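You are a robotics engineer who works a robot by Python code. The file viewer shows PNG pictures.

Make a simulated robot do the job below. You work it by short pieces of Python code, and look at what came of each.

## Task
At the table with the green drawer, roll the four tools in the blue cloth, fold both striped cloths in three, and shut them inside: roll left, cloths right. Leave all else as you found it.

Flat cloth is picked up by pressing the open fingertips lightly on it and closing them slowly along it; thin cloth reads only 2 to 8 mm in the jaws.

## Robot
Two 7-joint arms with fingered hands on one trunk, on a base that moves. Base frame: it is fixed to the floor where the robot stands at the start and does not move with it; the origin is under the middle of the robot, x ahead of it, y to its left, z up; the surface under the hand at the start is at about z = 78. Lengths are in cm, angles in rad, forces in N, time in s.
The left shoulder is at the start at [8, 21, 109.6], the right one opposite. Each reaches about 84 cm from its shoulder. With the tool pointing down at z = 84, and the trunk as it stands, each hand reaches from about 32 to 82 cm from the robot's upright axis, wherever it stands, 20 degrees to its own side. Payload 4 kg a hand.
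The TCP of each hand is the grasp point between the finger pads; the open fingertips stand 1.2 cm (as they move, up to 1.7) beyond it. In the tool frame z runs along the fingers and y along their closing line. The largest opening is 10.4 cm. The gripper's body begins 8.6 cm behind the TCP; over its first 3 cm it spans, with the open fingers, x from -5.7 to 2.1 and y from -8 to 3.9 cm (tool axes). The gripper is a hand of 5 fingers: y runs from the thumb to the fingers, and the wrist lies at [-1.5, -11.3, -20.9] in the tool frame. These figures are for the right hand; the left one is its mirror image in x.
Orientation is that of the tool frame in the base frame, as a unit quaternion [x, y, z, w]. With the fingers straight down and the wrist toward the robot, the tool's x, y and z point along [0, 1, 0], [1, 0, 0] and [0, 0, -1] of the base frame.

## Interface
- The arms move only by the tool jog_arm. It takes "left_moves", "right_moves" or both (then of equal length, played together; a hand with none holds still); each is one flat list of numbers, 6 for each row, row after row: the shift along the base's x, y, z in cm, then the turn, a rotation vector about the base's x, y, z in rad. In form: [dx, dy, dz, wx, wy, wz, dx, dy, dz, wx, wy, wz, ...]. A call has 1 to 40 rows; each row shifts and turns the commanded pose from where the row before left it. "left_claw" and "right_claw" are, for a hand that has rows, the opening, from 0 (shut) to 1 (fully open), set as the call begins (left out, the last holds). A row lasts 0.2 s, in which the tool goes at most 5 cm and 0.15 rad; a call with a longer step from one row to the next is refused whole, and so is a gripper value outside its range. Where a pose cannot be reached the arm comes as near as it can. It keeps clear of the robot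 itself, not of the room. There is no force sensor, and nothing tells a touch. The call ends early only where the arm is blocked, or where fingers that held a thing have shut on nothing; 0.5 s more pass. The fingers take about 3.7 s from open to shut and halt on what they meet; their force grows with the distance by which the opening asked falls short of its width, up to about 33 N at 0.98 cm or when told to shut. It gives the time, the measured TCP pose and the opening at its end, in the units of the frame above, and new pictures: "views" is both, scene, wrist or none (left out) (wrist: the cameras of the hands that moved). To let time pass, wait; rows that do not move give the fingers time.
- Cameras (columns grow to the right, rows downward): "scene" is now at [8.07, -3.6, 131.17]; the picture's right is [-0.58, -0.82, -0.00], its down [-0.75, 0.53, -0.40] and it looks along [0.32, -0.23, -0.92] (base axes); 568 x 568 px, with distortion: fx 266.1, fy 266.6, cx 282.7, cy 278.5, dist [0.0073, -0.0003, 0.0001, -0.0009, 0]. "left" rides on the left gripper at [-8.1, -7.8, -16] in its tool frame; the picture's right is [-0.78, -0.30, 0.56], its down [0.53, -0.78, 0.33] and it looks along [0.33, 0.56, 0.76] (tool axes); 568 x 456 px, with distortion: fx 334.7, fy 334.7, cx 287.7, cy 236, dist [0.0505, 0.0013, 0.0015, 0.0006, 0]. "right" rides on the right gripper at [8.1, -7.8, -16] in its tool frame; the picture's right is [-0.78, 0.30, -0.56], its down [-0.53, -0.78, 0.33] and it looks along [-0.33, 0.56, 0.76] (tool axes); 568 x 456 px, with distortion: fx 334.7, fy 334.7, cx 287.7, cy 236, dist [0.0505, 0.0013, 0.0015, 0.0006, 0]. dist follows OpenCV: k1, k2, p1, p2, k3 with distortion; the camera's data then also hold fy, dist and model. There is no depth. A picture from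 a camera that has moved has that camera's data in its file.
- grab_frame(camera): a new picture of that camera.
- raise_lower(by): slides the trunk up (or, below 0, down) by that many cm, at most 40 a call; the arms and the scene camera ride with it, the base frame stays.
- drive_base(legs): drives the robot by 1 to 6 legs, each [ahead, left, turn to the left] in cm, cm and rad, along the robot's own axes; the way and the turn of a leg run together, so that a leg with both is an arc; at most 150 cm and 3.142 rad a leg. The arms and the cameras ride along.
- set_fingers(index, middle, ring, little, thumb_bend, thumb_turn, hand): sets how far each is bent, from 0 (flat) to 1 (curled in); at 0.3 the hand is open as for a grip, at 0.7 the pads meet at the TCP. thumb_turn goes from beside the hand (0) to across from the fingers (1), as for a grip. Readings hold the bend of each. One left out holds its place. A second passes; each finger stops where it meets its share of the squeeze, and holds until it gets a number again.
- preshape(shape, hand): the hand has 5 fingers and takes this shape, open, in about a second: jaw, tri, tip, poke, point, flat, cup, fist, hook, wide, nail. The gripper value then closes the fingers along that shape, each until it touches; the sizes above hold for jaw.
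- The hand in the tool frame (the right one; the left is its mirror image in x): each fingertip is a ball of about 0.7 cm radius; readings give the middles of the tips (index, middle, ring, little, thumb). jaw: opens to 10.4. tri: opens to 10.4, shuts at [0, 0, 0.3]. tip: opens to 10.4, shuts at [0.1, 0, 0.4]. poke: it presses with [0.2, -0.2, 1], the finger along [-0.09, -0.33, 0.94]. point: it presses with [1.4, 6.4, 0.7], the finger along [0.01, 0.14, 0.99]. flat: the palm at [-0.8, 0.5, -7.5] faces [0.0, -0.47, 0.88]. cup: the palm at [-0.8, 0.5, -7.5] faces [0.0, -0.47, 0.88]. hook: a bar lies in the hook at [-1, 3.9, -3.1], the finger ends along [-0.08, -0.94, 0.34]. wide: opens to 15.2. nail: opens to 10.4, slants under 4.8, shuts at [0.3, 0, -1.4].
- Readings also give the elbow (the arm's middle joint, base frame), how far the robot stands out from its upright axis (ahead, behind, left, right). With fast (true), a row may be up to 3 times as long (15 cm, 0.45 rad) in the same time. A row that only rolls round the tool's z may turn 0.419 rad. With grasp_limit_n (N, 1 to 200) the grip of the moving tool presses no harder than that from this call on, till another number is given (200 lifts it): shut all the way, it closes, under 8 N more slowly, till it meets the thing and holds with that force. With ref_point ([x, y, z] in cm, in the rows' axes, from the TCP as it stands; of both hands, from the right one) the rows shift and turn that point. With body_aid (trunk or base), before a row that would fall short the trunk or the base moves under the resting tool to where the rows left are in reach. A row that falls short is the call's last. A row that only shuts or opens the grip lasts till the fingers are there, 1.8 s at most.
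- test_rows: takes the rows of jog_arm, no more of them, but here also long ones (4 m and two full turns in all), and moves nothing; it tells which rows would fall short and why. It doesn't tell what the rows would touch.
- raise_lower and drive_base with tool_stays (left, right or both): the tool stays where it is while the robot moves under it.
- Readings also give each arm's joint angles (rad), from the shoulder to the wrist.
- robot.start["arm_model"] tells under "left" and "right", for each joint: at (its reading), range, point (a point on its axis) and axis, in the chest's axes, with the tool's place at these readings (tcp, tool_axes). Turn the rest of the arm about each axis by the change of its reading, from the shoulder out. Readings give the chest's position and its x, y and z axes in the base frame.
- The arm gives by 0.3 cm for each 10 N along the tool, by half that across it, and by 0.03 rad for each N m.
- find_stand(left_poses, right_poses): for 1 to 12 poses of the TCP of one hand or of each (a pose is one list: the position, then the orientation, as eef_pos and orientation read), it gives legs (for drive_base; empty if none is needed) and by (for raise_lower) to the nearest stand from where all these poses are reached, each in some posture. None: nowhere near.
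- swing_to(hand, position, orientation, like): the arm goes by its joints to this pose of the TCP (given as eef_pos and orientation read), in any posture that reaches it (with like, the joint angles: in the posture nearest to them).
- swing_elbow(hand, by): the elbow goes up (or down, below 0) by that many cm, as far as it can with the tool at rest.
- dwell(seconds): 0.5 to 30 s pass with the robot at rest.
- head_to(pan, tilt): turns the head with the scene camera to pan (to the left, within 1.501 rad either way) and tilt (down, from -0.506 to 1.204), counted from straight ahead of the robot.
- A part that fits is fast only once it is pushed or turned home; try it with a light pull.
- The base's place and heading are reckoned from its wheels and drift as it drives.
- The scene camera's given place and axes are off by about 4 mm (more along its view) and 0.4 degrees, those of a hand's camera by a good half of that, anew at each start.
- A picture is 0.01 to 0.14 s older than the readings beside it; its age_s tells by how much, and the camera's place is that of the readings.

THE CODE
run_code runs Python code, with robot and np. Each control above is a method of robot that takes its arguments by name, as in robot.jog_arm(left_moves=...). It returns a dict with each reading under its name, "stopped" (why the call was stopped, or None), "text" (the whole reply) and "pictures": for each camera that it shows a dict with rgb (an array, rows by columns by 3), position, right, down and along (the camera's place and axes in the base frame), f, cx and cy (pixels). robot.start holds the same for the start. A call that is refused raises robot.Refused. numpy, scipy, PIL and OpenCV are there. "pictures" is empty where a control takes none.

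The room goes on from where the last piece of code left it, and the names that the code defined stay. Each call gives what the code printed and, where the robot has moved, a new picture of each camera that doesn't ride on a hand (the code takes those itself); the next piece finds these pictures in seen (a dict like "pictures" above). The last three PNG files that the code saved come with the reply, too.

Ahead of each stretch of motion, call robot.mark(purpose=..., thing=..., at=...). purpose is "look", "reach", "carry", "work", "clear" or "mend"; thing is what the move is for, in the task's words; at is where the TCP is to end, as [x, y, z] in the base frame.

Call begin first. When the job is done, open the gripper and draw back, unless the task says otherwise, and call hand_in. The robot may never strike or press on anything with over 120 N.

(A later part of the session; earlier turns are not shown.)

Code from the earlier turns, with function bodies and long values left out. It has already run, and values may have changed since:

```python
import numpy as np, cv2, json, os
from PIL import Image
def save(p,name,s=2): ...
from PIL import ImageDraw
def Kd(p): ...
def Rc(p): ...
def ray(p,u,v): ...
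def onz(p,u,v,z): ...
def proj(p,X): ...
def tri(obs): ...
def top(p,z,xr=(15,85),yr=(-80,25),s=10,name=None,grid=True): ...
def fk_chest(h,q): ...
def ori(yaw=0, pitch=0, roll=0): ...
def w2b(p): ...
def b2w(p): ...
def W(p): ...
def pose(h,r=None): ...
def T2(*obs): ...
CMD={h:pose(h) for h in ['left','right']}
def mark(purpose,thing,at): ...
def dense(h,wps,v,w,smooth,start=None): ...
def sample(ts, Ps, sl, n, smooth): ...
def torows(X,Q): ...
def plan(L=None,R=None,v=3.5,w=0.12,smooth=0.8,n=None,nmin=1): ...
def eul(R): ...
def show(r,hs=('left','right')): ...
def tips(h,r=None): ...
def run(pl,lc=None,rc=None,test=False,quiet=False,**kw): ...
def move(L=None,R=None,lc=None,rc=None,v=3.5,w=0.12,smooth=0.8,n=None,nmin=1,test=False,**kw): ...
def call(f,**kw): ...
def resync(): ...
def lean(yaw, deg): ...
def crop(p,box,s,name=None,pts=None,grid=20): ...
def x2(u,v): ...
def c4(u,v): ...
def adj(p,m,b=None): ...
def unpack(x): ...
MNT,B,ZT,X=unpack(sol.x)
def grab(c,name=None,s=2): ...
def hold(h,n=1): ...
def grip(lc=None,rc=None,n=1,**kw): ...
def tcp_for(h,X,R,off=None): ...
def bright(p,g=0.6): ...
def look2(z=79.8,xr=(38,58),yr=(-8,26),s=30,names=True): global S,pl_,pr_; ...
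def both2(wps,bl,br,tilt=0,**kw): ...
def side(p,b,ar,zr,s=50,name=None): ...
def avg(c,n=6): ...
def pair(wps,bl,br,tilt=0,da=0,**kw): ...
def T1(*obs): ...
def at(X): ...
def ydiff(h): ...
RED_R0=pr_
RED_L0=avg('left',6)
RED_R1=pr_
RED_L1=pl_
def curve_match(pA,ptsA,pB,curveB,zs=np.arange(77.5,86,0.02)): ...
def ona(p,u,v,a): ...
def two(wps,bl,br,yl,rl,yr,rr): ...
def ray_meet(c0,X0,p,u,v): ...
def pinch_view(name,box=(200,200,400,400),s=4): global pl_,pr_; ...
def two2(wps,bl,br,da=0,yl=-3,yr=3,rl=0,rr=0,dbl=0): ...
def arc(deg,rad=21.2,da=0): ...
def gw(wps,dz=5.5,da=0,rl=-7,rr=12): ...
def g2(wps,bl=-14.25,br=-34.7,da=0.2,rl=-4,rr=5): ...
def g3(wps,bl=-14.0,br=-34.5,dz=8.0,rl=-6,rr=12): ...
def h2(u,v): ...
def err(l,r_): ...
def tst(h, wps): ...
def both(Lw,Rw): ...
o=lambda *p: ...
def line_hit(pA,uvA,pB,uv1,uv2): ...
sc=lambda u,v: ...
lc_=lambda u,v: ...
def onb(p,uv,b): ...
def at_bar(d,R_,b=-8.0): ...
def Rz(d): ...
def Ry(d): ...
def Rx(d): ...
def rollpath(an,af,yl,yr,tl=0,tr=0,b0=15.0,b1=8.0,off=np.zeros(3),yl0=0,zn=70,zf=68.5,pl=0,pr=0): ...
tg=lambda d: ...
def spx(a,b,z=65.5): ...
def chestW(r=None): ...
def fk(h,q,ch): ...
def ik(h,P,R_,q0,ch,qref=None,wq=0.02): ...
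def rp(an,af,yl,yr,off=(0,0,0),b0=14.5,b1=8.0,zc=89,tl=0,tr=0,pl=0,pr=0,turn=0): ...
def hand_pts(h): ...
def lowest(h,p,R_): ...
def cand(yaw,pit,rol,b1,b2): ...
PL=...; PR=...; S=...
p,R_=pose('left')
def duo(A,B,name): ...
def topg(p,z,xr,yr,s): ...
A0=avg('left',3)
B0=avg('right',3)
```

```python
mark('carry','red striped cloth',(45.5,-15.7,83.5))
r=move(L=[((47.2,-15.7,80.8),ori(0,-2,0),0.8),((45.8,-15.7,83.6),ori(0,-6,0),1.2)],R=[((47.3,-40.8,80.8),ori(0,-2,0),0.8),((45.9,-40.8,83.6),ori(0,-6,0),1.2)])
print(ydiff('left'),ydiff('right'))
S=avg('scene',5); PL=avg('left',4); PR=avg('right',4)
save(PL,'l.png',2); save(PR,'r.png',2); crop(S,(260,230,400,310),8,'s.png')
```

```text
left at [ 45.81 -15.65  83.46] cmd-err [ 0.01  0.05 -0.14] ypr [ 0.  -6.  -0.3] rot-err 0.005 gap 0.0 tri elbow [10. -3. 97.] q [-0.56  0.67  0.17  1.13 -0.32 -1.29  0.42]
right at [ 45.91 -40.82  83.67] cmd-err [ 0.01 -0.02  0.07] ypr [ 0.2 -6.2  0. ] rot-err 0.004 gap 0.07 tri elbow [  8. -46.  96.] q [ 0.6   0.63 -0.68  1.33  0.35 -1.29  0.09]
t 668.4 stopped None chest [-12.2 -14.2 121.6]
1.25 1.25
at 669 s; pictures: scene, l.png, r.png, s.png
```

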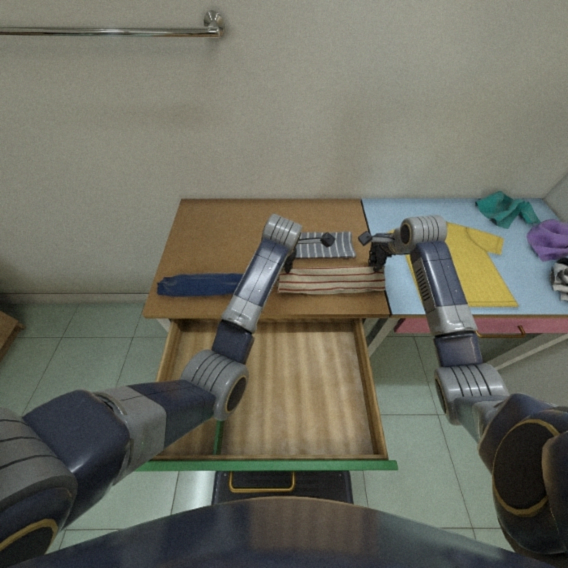

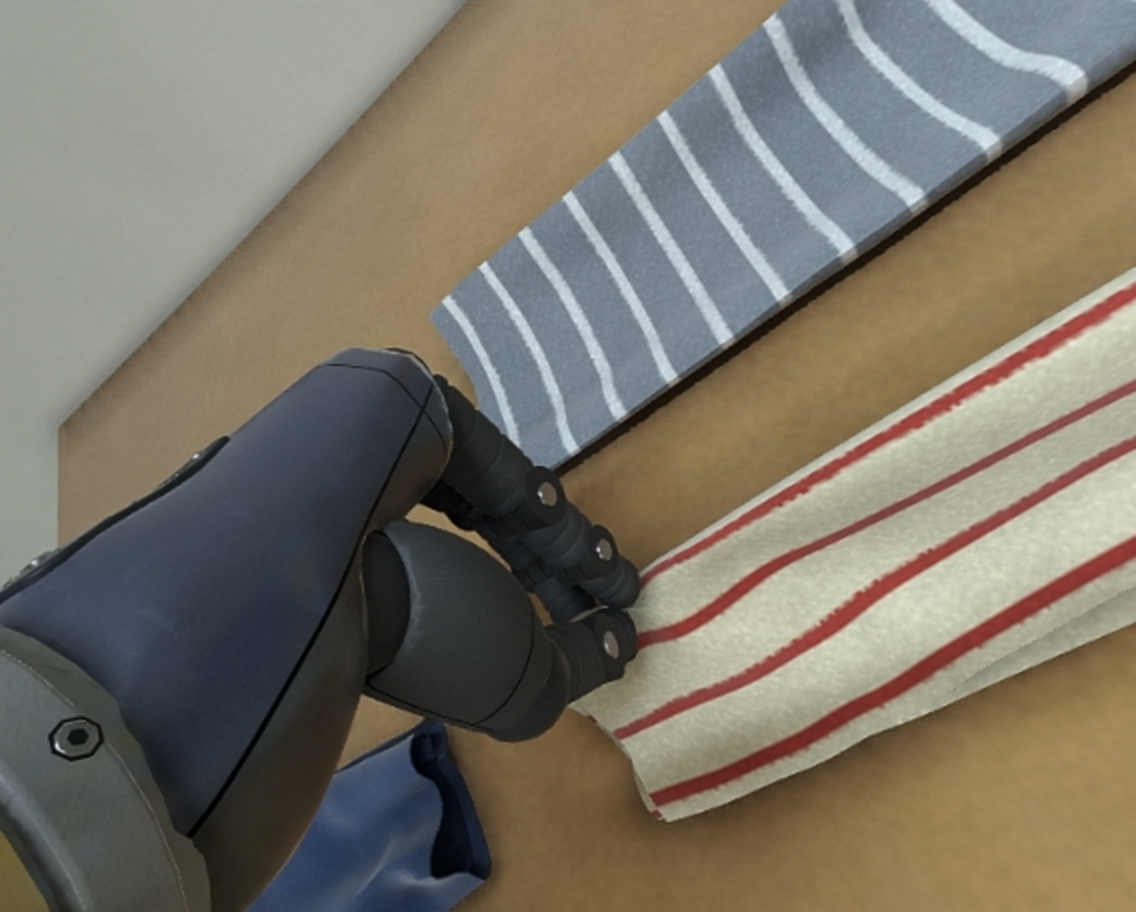

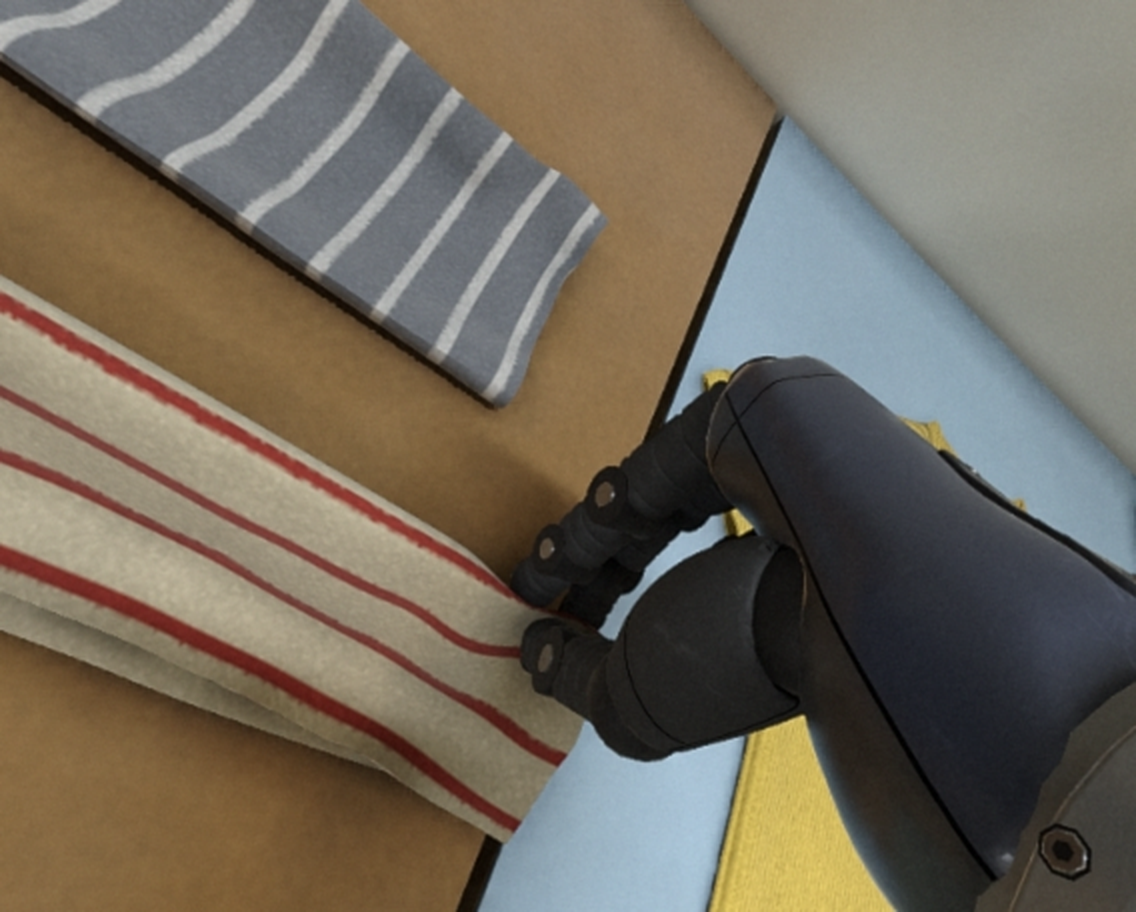

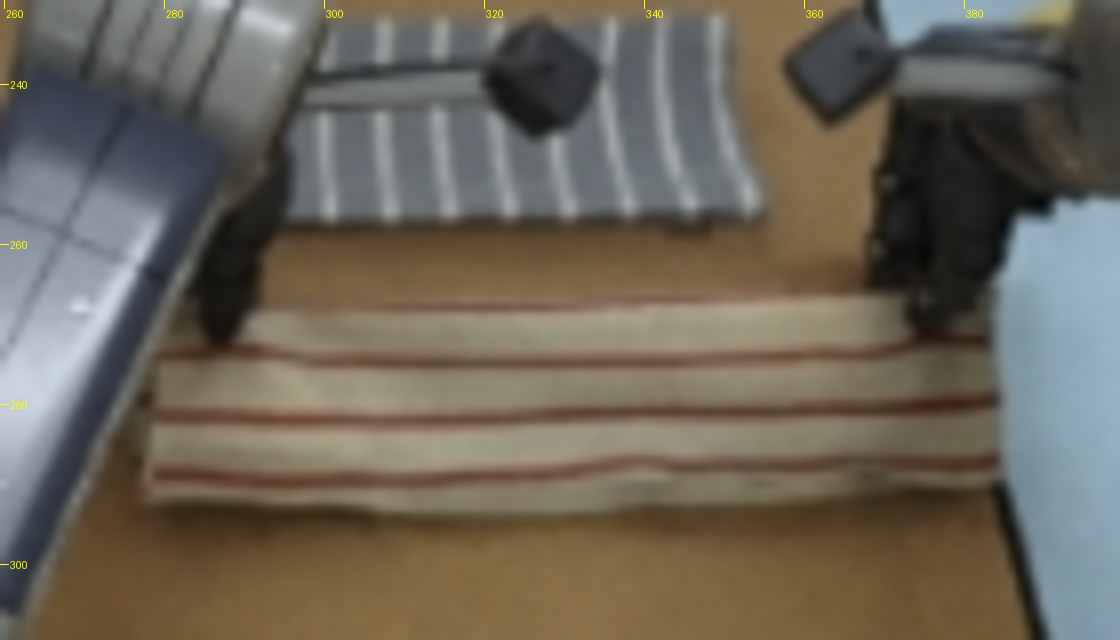

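```python
pics={k:v for k,v in globals().items() if isinstance(v,dict) and 'rgb' in v and 'position' in v}
print(len(pics))
def redness(p):
    im=p['rgb'].astype(int); return int(((im[...,0]>110)&(im[...,1]<75)&(im[...,2]<75)&(im[...,0]-im[...,1]>55)).sum())
L_=sorted([(redness(v),k) for k,v in pics.items()],reverse=True)
print([(k,n,np.round(pics[k]['position']).tolist()) for n,k in L_[:30]])
import os; print(len(os.listdir('.')),sorted(os.listdir('.'))[:80])
```

```text
39
[('a', 6344, [41.0, -20.0, 94.0]), ('A0', 6187, [39.0, -24.0, 96.0]), ('B0', 6104, [40.0, -33.0, 95.0]), ('PL', 4274, [39.0, -24.0, 100.0]), ('RED_R1', 3138, [59.0, -36.0, 103.0]), ('PR', 2798, [40.0, -33.0, 101.0]), ('pr_', 2168, [44.0, -27.0, 102.0]), ('L1c', 1883, [34.0, -11.0, 111.0]), ('L1', 1883, [35.0, -11.0, 111.0]), ('RED_L1', 1372, [48.0, -24.0, 105.0]), ('R2c', 1303, [37.0, -42.0, 99.0]), ('pl_', 1216, [45.0, -20.0, 102.0]), ('RED_L0', 938, [38.0, -15.0, 109.0]), ('RED_R0', 763, [38.0, -30.0, 109.0]), ('R1c', 587, [31.0, -34.0, 110.0]), ('R1', 587, [32.0, -35.0, 110.0]), ('S2c', 262, [18.0, 4.0, 144.0]), ('S0w', 261, [9.0, -1.0, 131.0]), ('S2', 259, [18.0, 4.0, 145.0]), ('S1', 209, [11.0, -0.0, 145.0]), ('R0w', 109, [41.0, -22.0, 98.0]), ('HANDLE_R1', 102, [27.0, 4.0, 96.0]), ('L2', 60, [59.0, 24.0, 101.0]), ('L2c', 55, [59.0, 25.0, 102.0]), ('L0w', 5, [36.0, 2.0, 99.0]), ('L0', 5, [35.0, -10.0, 99.0]), ('prA', 0, [55.0, -38.0, 107.0]), ('pa', 0, [34.0, -27.0, 98.0]), ('b_', 0, [52.0, -28.0, 107.0]), ('S0', 0, [18.0, -24.0, 144.0])]
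24 ['.link', '.mark', '.new', '.shown', 'a.png', 'b.png', 'c.png', 'c1.png', 'c2.png', 'c3.png', 'l.png', 'left.png', 'now.json', 'pics', 'printed.txt', 'r.png', 'right.png', 's.png', 'scene.png', 't.png', 'tl.png', 'tr.png', 'ts.png', 'u.png']
at 669 s; pictures: none, as the robot has not moved
```

```python
duo(Image.fromarray(RED_L1['rgb']),Image.fromarray(RED_R1['rgb']),'a.png')
duo(Image.fromarray(RED_L0['rgb']),Image.fromarray(RED_R0['rgb']),'b.png')
print(len(os.listdir('pics')),sorted(os.listdir('pics'))[:10],sorted(os.listdir('pics'))[-10:])
# present stripes: match lines between the two hand cameras
def stripe_at(pA,ptsA,pB,ptsB):
    return [line_hit(pA,h2(*u),pB,h2(*ptsB[0]),h2(*ptsB[1])).round(2) for u in ptsA]
print('s4',stripe_at(PL,[(1100,310)],PR,[(20,313),(200,412)]))
print('s3',stripe_at(PL,[(1100,405)],PR,[(20,403),(200,501)]))
print('s2',stripe_at(PL,[(1100,463)],PR,[(20,465),(200,549)]))
print('s1',stripe_at(PL,[(1100,565)],PR,[(20,566),(200,641)]))
```

```text
2702 ['000_left.json', '000_left.png', '000_right.json', '000_right.png', '000_scene.json', '000_scene.png', '001_scene.json', '001_scene.png', '002_scene.json', '002_scene.png'] ['995_right.json', '995_right.png', '996_right.json', '996_right.png', '997_right.json', '997_right.png', '998_right.json', '998_right.png', '999_right.json', '999_right.png']
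s4 [array([ 46.51, -30.79,  79.64])]
s3 [array([ 44.42, -29.4 ,  79.3 ])]
s2 [array([ 43.54, -29.01,  77.06])]
s1 [array([ 41.17, -27.33,  77.22])]
at 669 s; pictures: a.png, b.png
```

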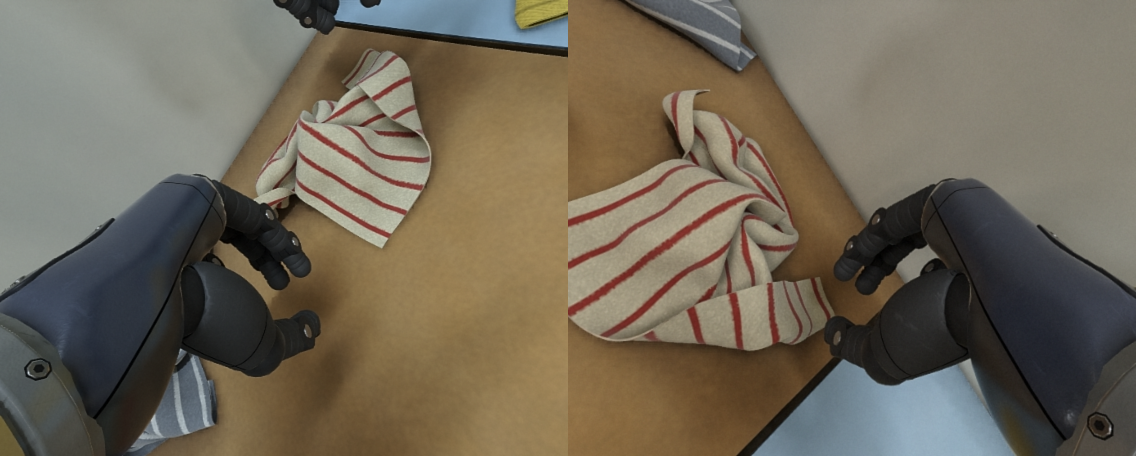

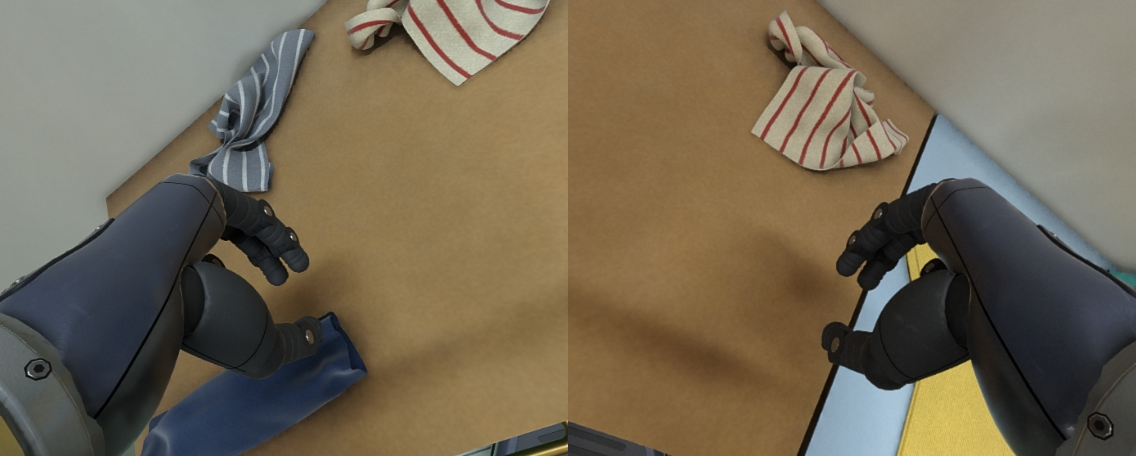

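```python
import glob,json,re
fs=sorted(glob.glob('pics/*_scene.png'),key=lambda f:int(re.findall(r'\d+',f)[0]))
print(len(fs))
print(open(fs[100].replace('.png','.json')).read()[:600])
sel=[];prev=None
for f in fs:
    im=np.array(Image.open(f).convert('RGB')); c=im[230:400,190:400]
    g=cv2.GaussianBlur(c.astype('f4'),(0,0),2); g/=g.mean()
    if prev is None or np.abs(g-prev).mean()>0.04: sel.append((f,c)); prev=g
print(len(sel))
n=len(sel); cols=10; sub=sel[n//4:n//4+70]
I=Image.new('RGB',(cols*140,((len(sub)+cols-1)//cols)*114))
for i,(f,c) in enumerate(sub):
    t=Image.fromarray(c).resize((140,114)); ImageDraw.Draw(t).text((2,2),f[5:-10],fill=(255,255,0)); I.paste(t,((i%cols)*140,(i//cols)*114))
I.save('a.png')
```

```text
618
{"position": [17.89, -2.35, 144.6], "right": [-0.3421, -0.9397, 0.0001], "down": [-0.7659, 0.2788, -0.5794], "along": [0.5444, -0.1983, -0.8151], "f": 266.1, "cx": 282.7, "cy": 278.5, "fy": 266.6, "dist": [0.0073, -0.0003, 0.0001, -0.0009, 0], "model": "radial", "age_s": 0.024}
151
at 669 s; pictures: a.png
```

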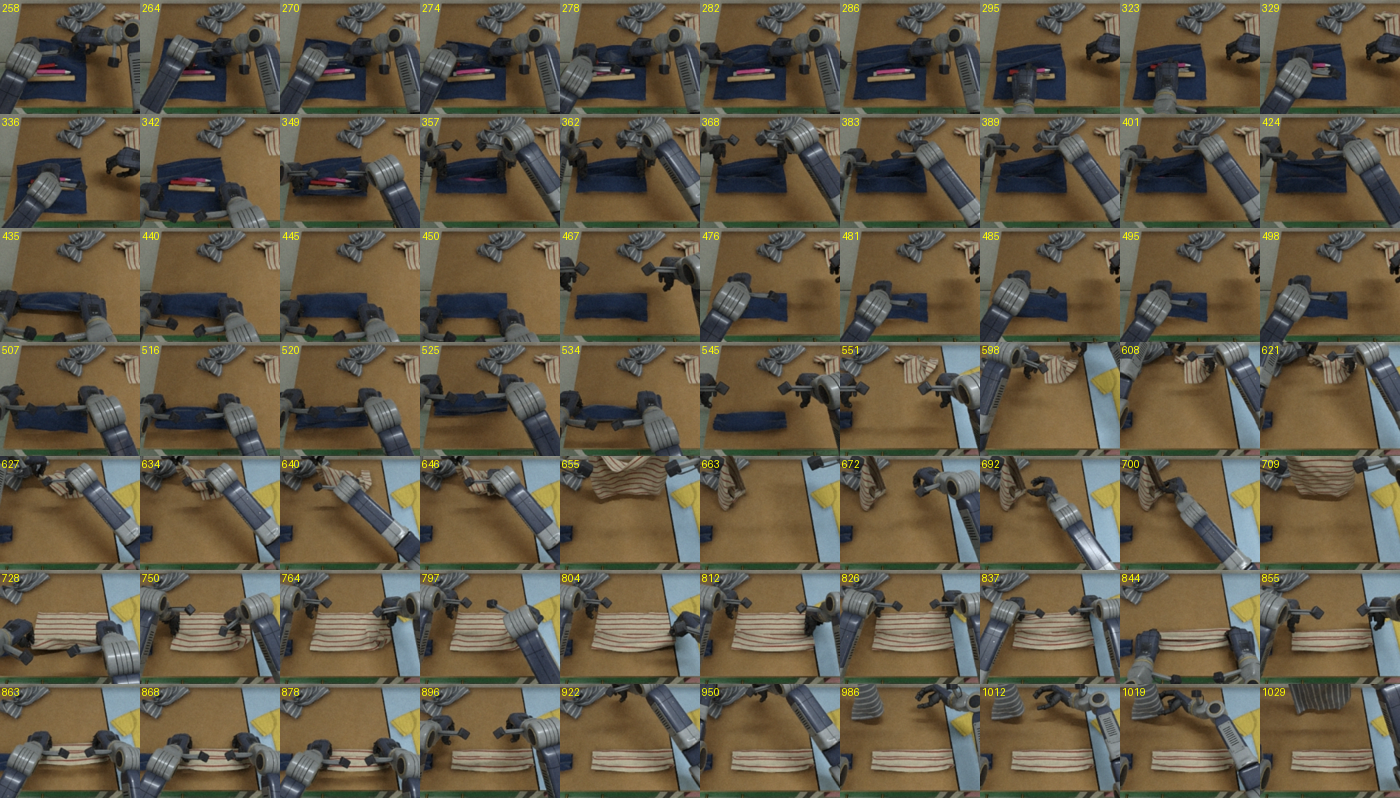

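```python
def load(n,c):
    j=json.load(open(f'pics/{n:03d}_{c}.json')); j['rgb']=np.array(Image.open(f'pics/{n:03d}_{c}.png').convert('RGB'))
    return adj(W(j),MNT[c])
print(sorted([f for f in os.listdir('pics') if f.endswith('png') and 820<=int(f.split('_')[0])<=850]))
A=topg(load(826,'scene'),78.6,(36,60),(-47,-9),26); A.save('a.png')
B=topg(load(728,'scene'),78.4,(36,62),(-47,-9),26); B.save('b.png')
```

```text
['820_left.png', '821_left.png', '822_left.png', '823_right.png', '824_right.png', '825_right.png', '826_scene.png', '827_scene.png', '828_scene.png', '829_scene.png', '830_scene.png', '832_left.png', '833_right.png', '835_left.png', '836_right.png', '837_scene.png', '840_left.png', '841_left.png', '842_right.png', '843_right.png', '844_scene.png', '845_scene.png', '846_scene.png', '847_scene.png', '848_scene.png']
at 669 s; pictures: a.png, b.png
```

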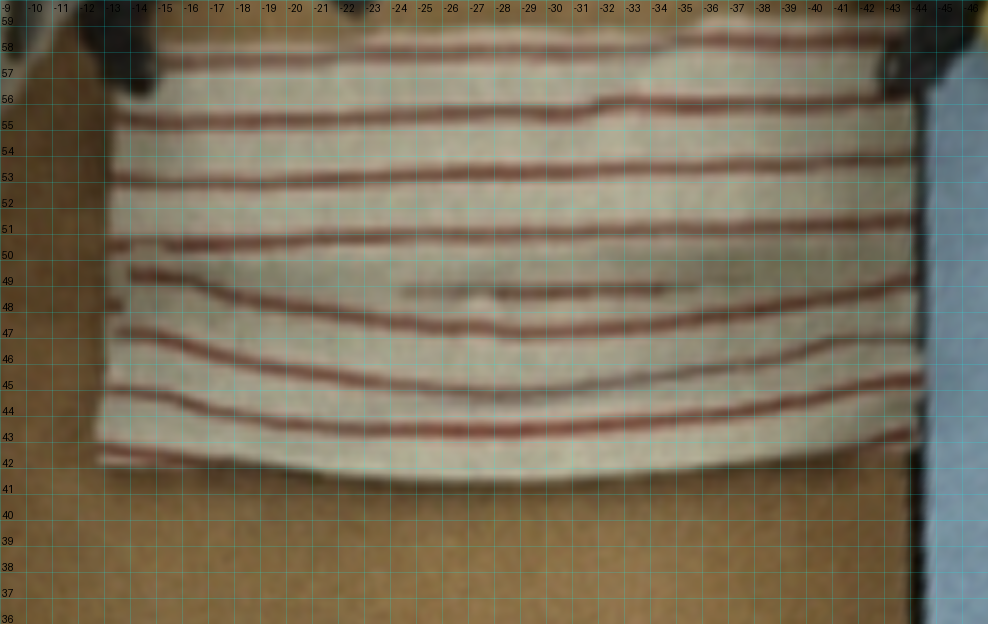

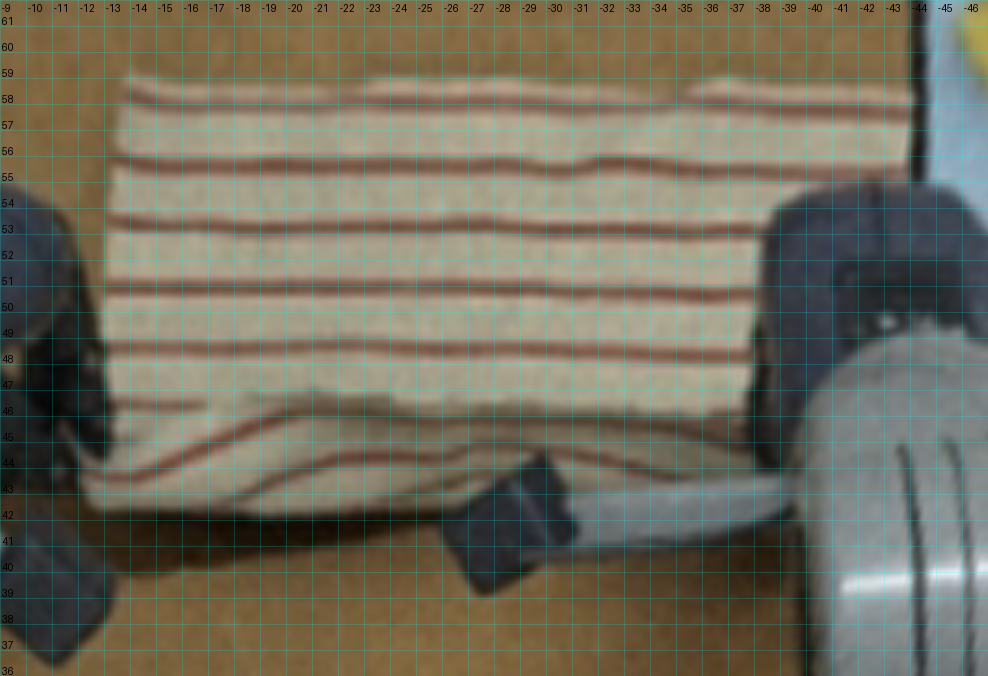

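```python
mark('carry','red striped cloth',(41.5,-15.7,88.5))
r=move(L=[((43.6,-15.7,86.2),ori(0,-4,0),1.0),((41.5,-15.7,88.5),ori(0,0,0),1.0)],R=[((43.7,-40.8,86.2),ori(0,-4,0),1.0),((41.6,-40.8,88.5),ori(0,0,0),1.0)])
print(ydiff('left'),ydiff('right'))
S=avg('scene',5); PL=avg('left',4); PR=avg('right',4)
save(PL,'l.png',2); save(PR,'r.png',2); crop(S,(260,240,400,320),8,'s.png')
```

```text
left at [ 41.48 -15.69  88.35] cmd-err [-0.02  0.01 -0.15] ypr [ 0.  -0.1 -0.3] rot-err 0.006 gap 0.0 tri elbow [ 7. -2. 95.] q [-0.63  0.55  0.13  1.46 -0.36 -1.42  0.45]
right at [ 41.53 -40.89  88.51] cmd-err [-0.07 -0.09  0.01] ypr [ 0.  -0.3  0. ] rot-err 0.005 gap 0.07 tri elbow [  4. -44.  94.] q [ 0.71  0.49 -0.68  1.67  0.3  -1.4   0.05]
t 670.9 stopped None chest [-12.3 -14.2 121.6]
1.25 1.25
at 672 s; pictures: scene, l.png, r.png, s.png
```

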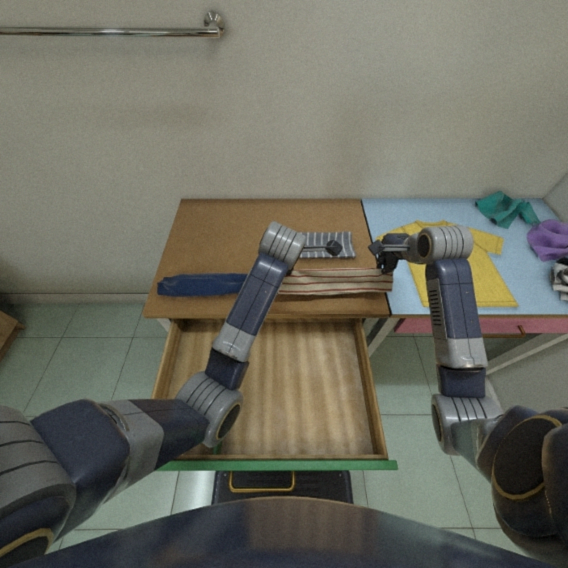

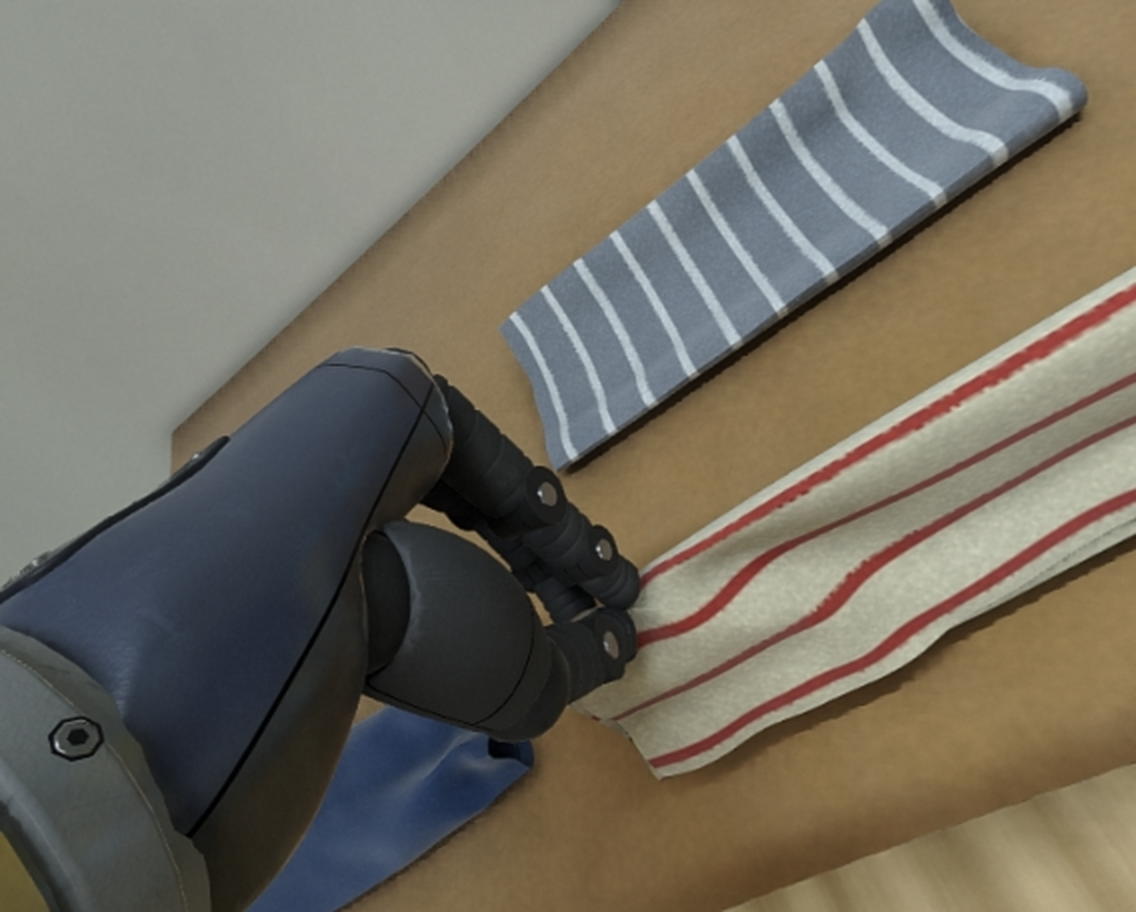

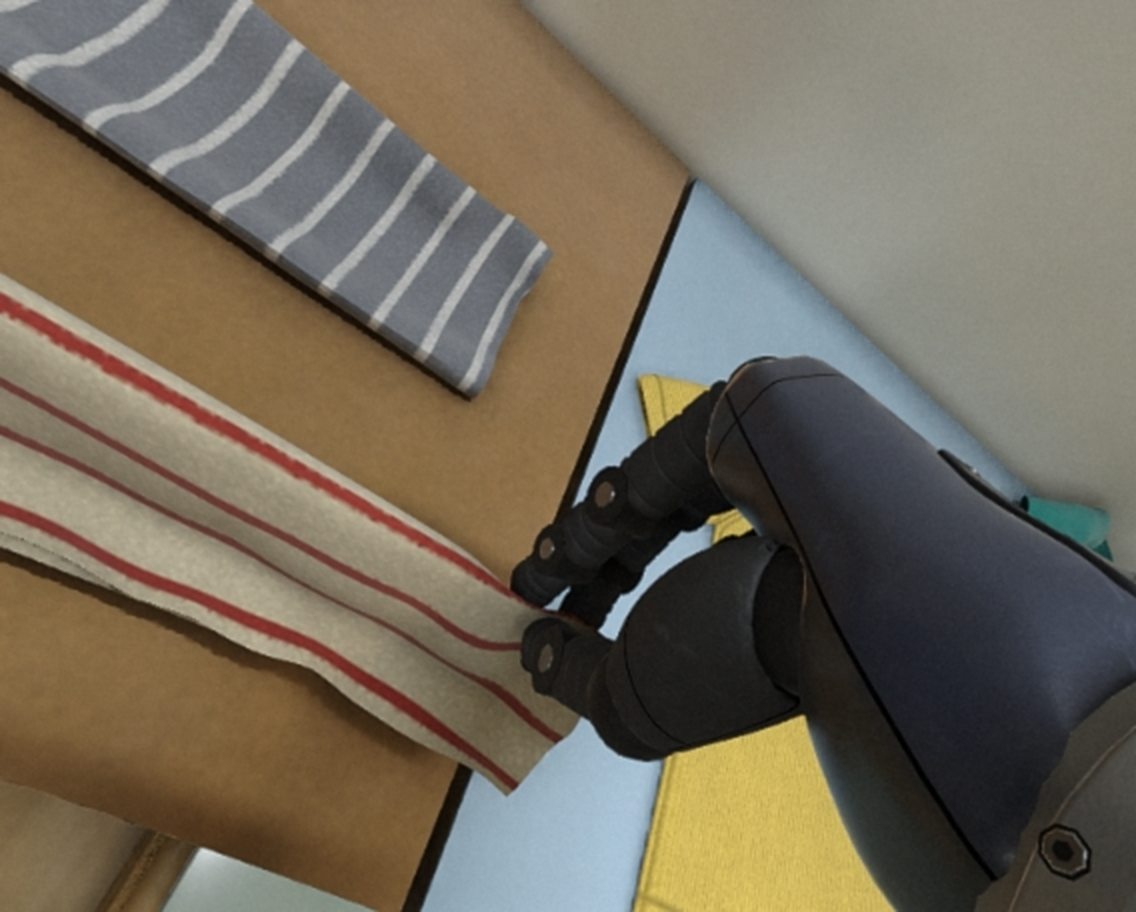

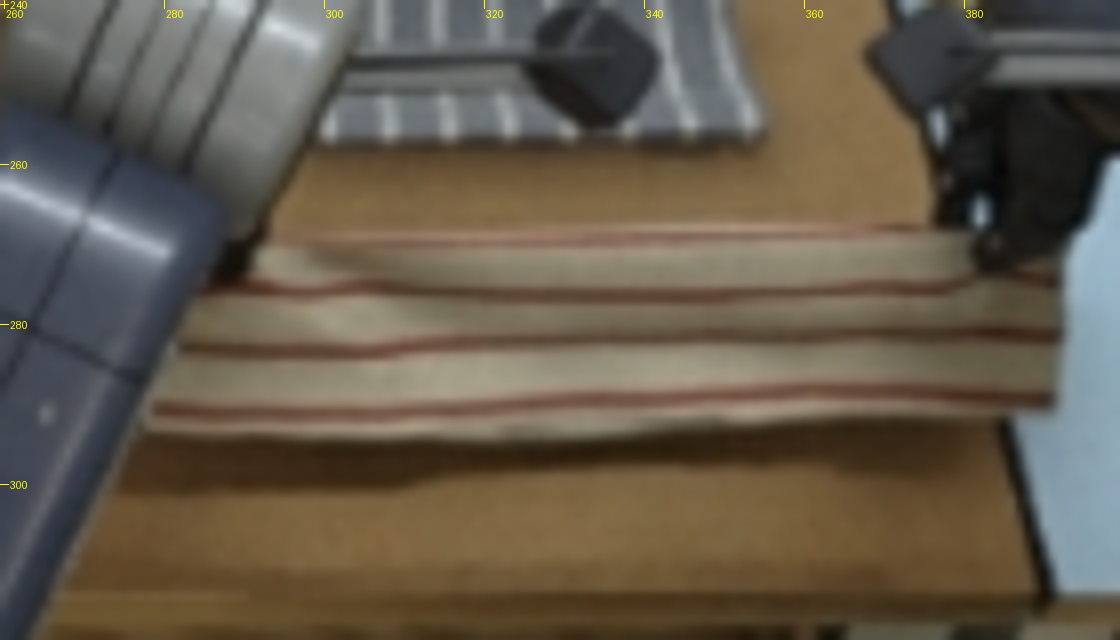

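```python
mark('carry','red striped cloth',(24,-8.5,87))
r=move(L=[((35,-13.5,89.5),ori(0,0,0)),((24,-8.5,87),ori(0,0,0))],R=[((35.1,-38.6,89.5),ori(0,0,0)),((24.1,-33.6,87),ori(0,0,0))],v=2.2)
print(ydiff('left'),ydiff('right'))
S=avg('scene',5); PL=avg('left',4); PR=avg('right',4)
save(PL,'l.png',2); save(PR,'r.png',2); crop(S,(230,290,400,390),7,'s.png')
```

```text
left at [24.01 -8.42 86.83] cmd-err [ 0.01  0.08 -0.17] ypr [ 0.  -0.1 -0.3] rot-err 0.006 gap 0.0 tri elbow [-7.  9. 92.] q [-0.74 -0.06  0.07  2.12 -0.38 -1.54  0.59]
right at [ 24.06 -33.61  87.  ] cmd-err [-0.04 -0.01  0.  ] ypr [-0.1 -0.3  0. ] rot-err 0.005 gap 0.07 tri elbow [-13. -28.  94.] q [ 0.85 -0.32 -0.72  2.26 -0.07 -1.38 -0.24]
t 674.8 stopped None chest [-12.4 -14.1 121.7]
1.25 1.25
at 677 s; pictures: scene, l.png, r.png, s.png
```

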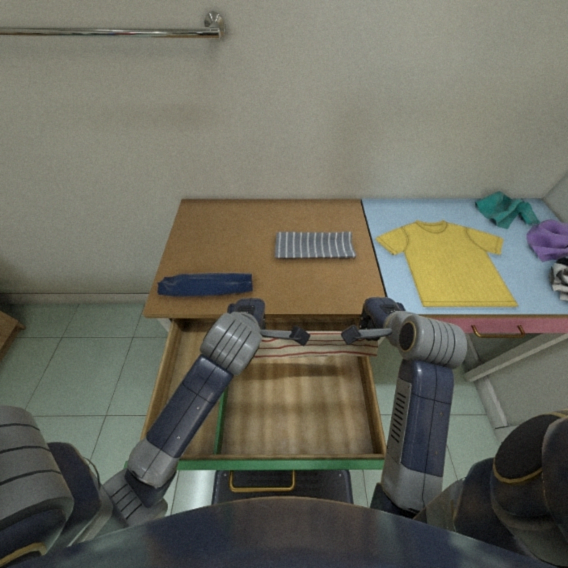

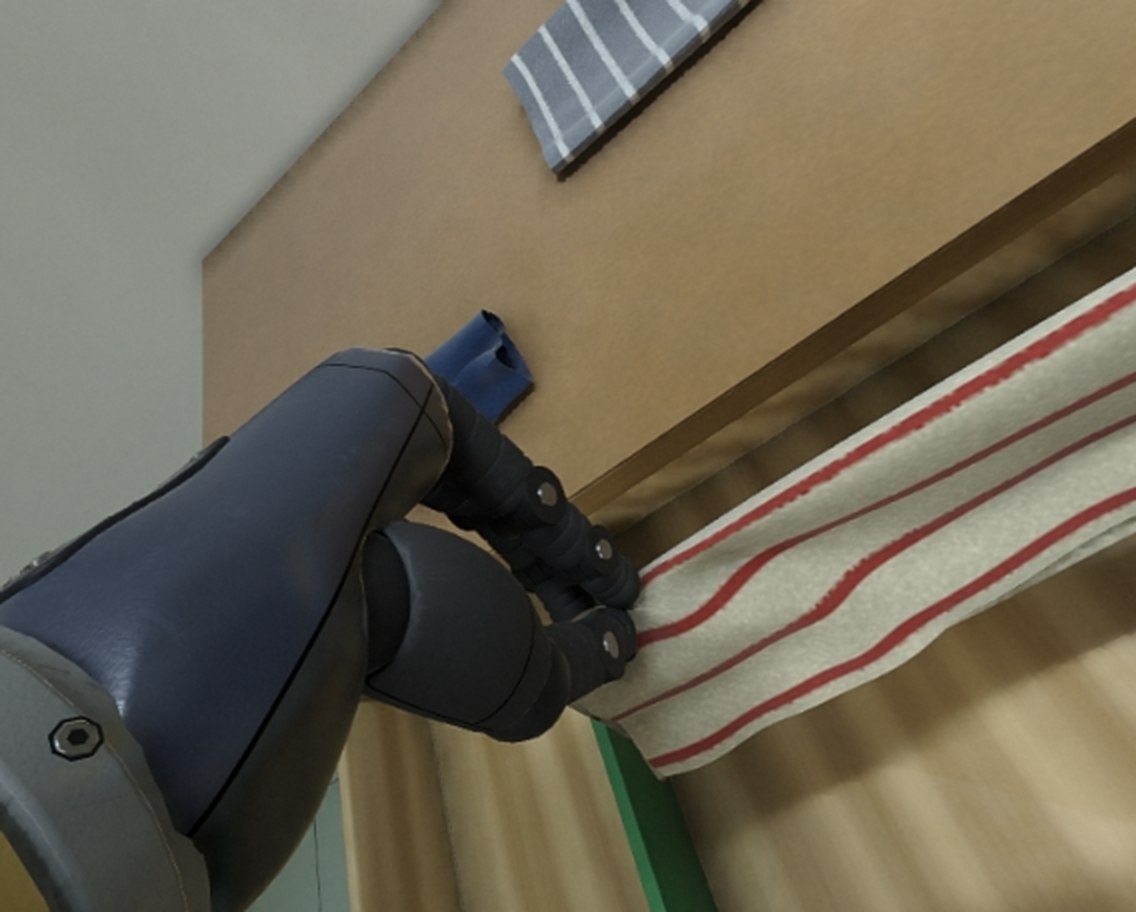

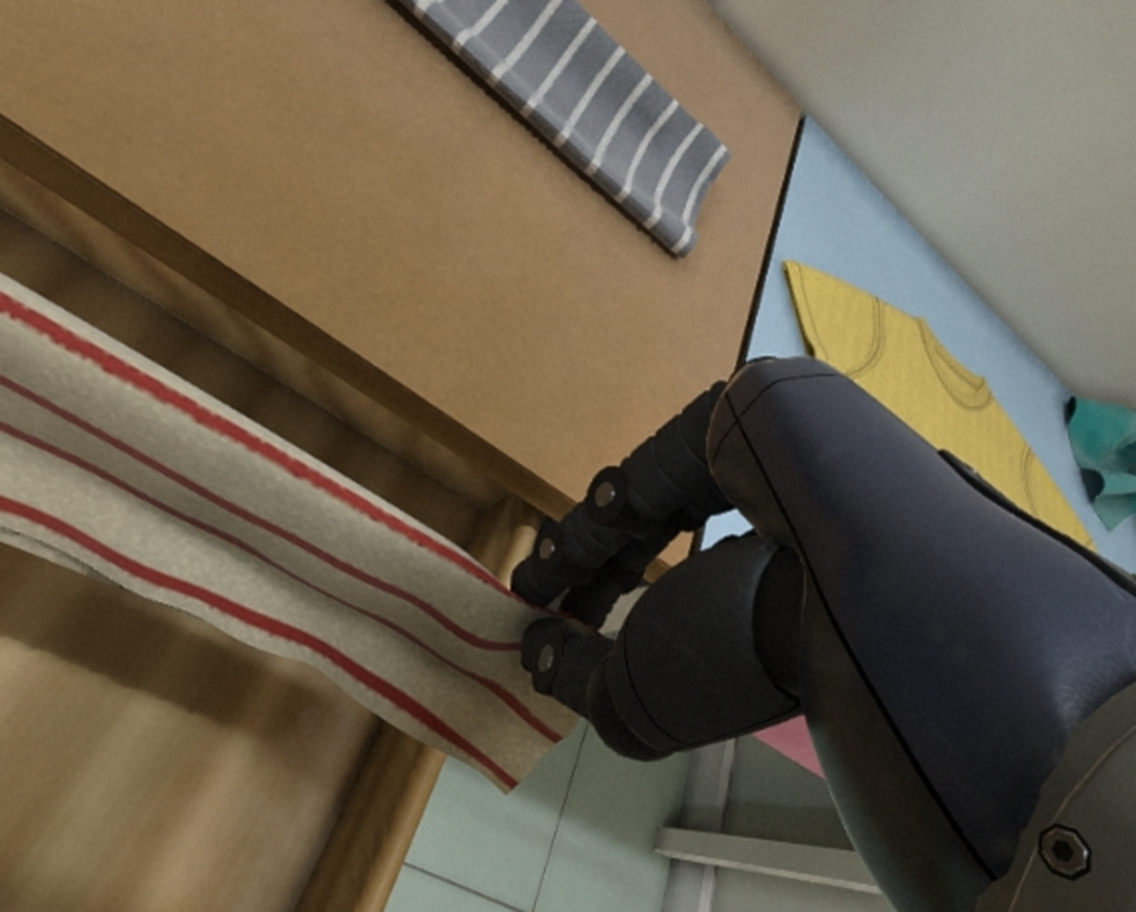

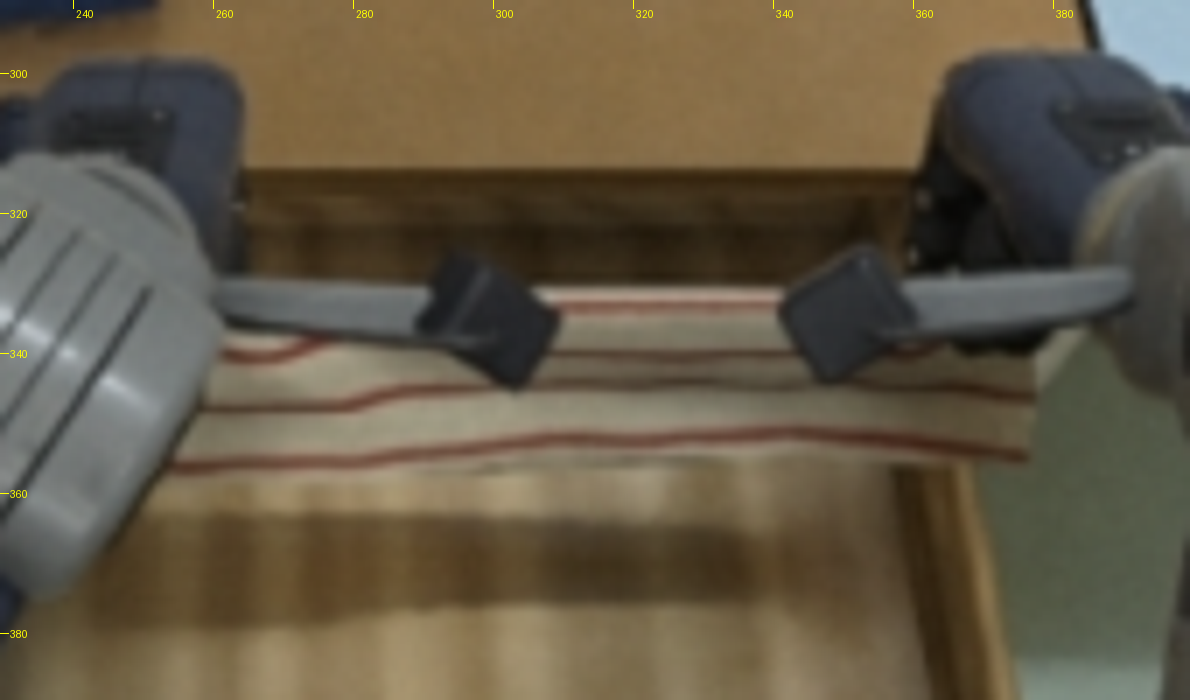

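```python
def two_(wps,bl,br,rl=0,rr=0,da=0):
    return [((a,bl,z),ori(0,p,rl),*v) for a,z,p,*v in wps],[((a+da,br,z),ori(0,p,rr),*v) for a,z,p,*v in wps]
wps=[(14,81,-3,2.6),(9.0,73,-8,2.2),(8.8,70.3,-10,1.3),(9.6,68.3,-12,0.9),(10.4,67.1,-14,0.7)]
Lw,Rw=two_(wps,-5.0,-30.1,3,-3)
back=[(11,72,-14),(16,81,-5),(32,86,0)]
Lb,Rb=two_(back,-8,-31)
for dz in (0,8):
    Lg=[((50,-14,86+dz),ori(0,0,-4)),((61.3,-14.3,79+dz),ori(0,0,-4))]; Rg=[((50,-35,86+dz),ori(0,0,5)),((61.3,-35,79+dz),ori(0,0,5))]
    print(both([w[:2] for w in Lw]+Lb+Lg,[w[:2] for w in Rw]+Rb+Rg)[:700])
def clear(h,p,R_,af=1.1):
    # least distance of the hand hull to drawer walls, divider, front, table edge
    H=hand_pts(h); X=H[:,:3]@R_.T+np.array(p,float); out={}
    boxes={'front':((af-2.9,-39,64),(af-0.9,19,75.3)),'fwall':((af-1,-37.6,64),(af,18.4,73.7)),'div':((af,1.1,64),(af+35.7,2.1,70.9)),
           'lwall':((af,17.4,64),(af+36,18.4,73.7)),'rwall':((af,-37.6,64),(af+36,-36.6,73.7)),'top':((33.2,-44,75.3),(83,24.5,78))}
    for k,(lo,hi) in boxes.items():
        d=np.linalg.norm(np.maximum(np.maximum(np.array(lo)-X,X-np.array(hi)),0),axis=1)-H[:,3]; out[k]=round(float(d.min()),1)
    return {k:v for k,v in out.items() if v<3}
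for (pl_,Rl,_),(pr_,Rr,_) in zip(Lw,Rw): print(pl_,clear('left',pl_,Rl),clear('right',pr_,Rr))
```

```text
left hand would fall short: row 10 (row 10: joint 4 at its end (1 is at the shoulder); short by 1.4 cm and 0.0 rad; the last pose is in reach with the trunk moved by -5.0 cm; with body_aid the robot looks for a place from which the rows are in reach)

every row is in reach

(14, -5.0, 81) {} {}
(9.0, -5.0, 73) {} {}
(8.8, -5.0, 70.3) {} {'rwall': 1.6}
(9.6, -5.0, 68.3) {'div': 1.7} {'rwall': 1.3}
(10.4, -5.0, 67.1) {'div': 1.0} {'rwall': 1.3}
at 681 s; pictures: scene
```

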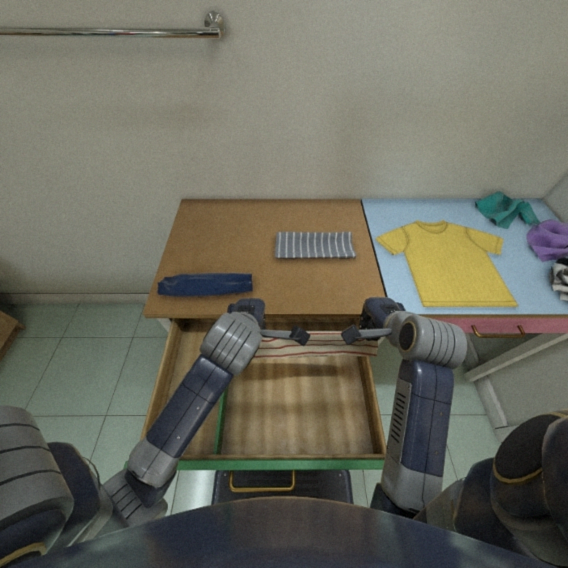

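```python
print(pose('left')[0],pose('right')[0],ydiff('left'),ydiff('right'))
mark('carry','red striped cloth',(8.8,-5.0,70.6))
wps=[(14,81,-3,2.6),(9.0,73.3,-8,2.2),(8.8,70.6,-10,1.3)]
Lw,Rw=two_(wps,-5.0,-30.1,3,-3)
r=move(L=Lw,R=Rw)
print([l for l in r['text'].split('\n') if 'reach' in l],ydiff('left'),ydiff('right'))
S=avg('scene',4); PL=avg('left',3); PR=avg('right',3)
save(PL,'l.png',2); save(PR,'r.png',2); top(S,66,xr=(-6,36),yr=(-45,10),s=18,name='s.png')
```

```text
[24.00728637 -8.41704825 86.83      ] [ 24.05536717 -33.61399426  87.        ] 1.25 1.25
left at [ 8.8  -4.96 70.48] cmd-err [ 0.    0.04 -0.12] ypr [  0.1 -10.    2.6] rot-err 0.008 gap 0.0 tri elbow [-16.  20.  97.] q [-0.86 -0.55 -0.12  1.92 -0.51 -1.17  1.1 ]
right at [  8.74 -30.14  70.54] cmd-err [-0.06 -0.04 -0.06] ypr [-0.1 -9.8 -3. ] rot-err 0.004 gap 0.07 tri elbow [-27. -29. 103.] q [ 0.3  -0.83 -0.25  1.98 -0.23 -0.7  -0.04]
t 685.1 stopped None chest [-12.5 -14.1 121.7]
[] 1.25 1.25
at 687 s; pictures: scene, l.png, r.png, s.png
```

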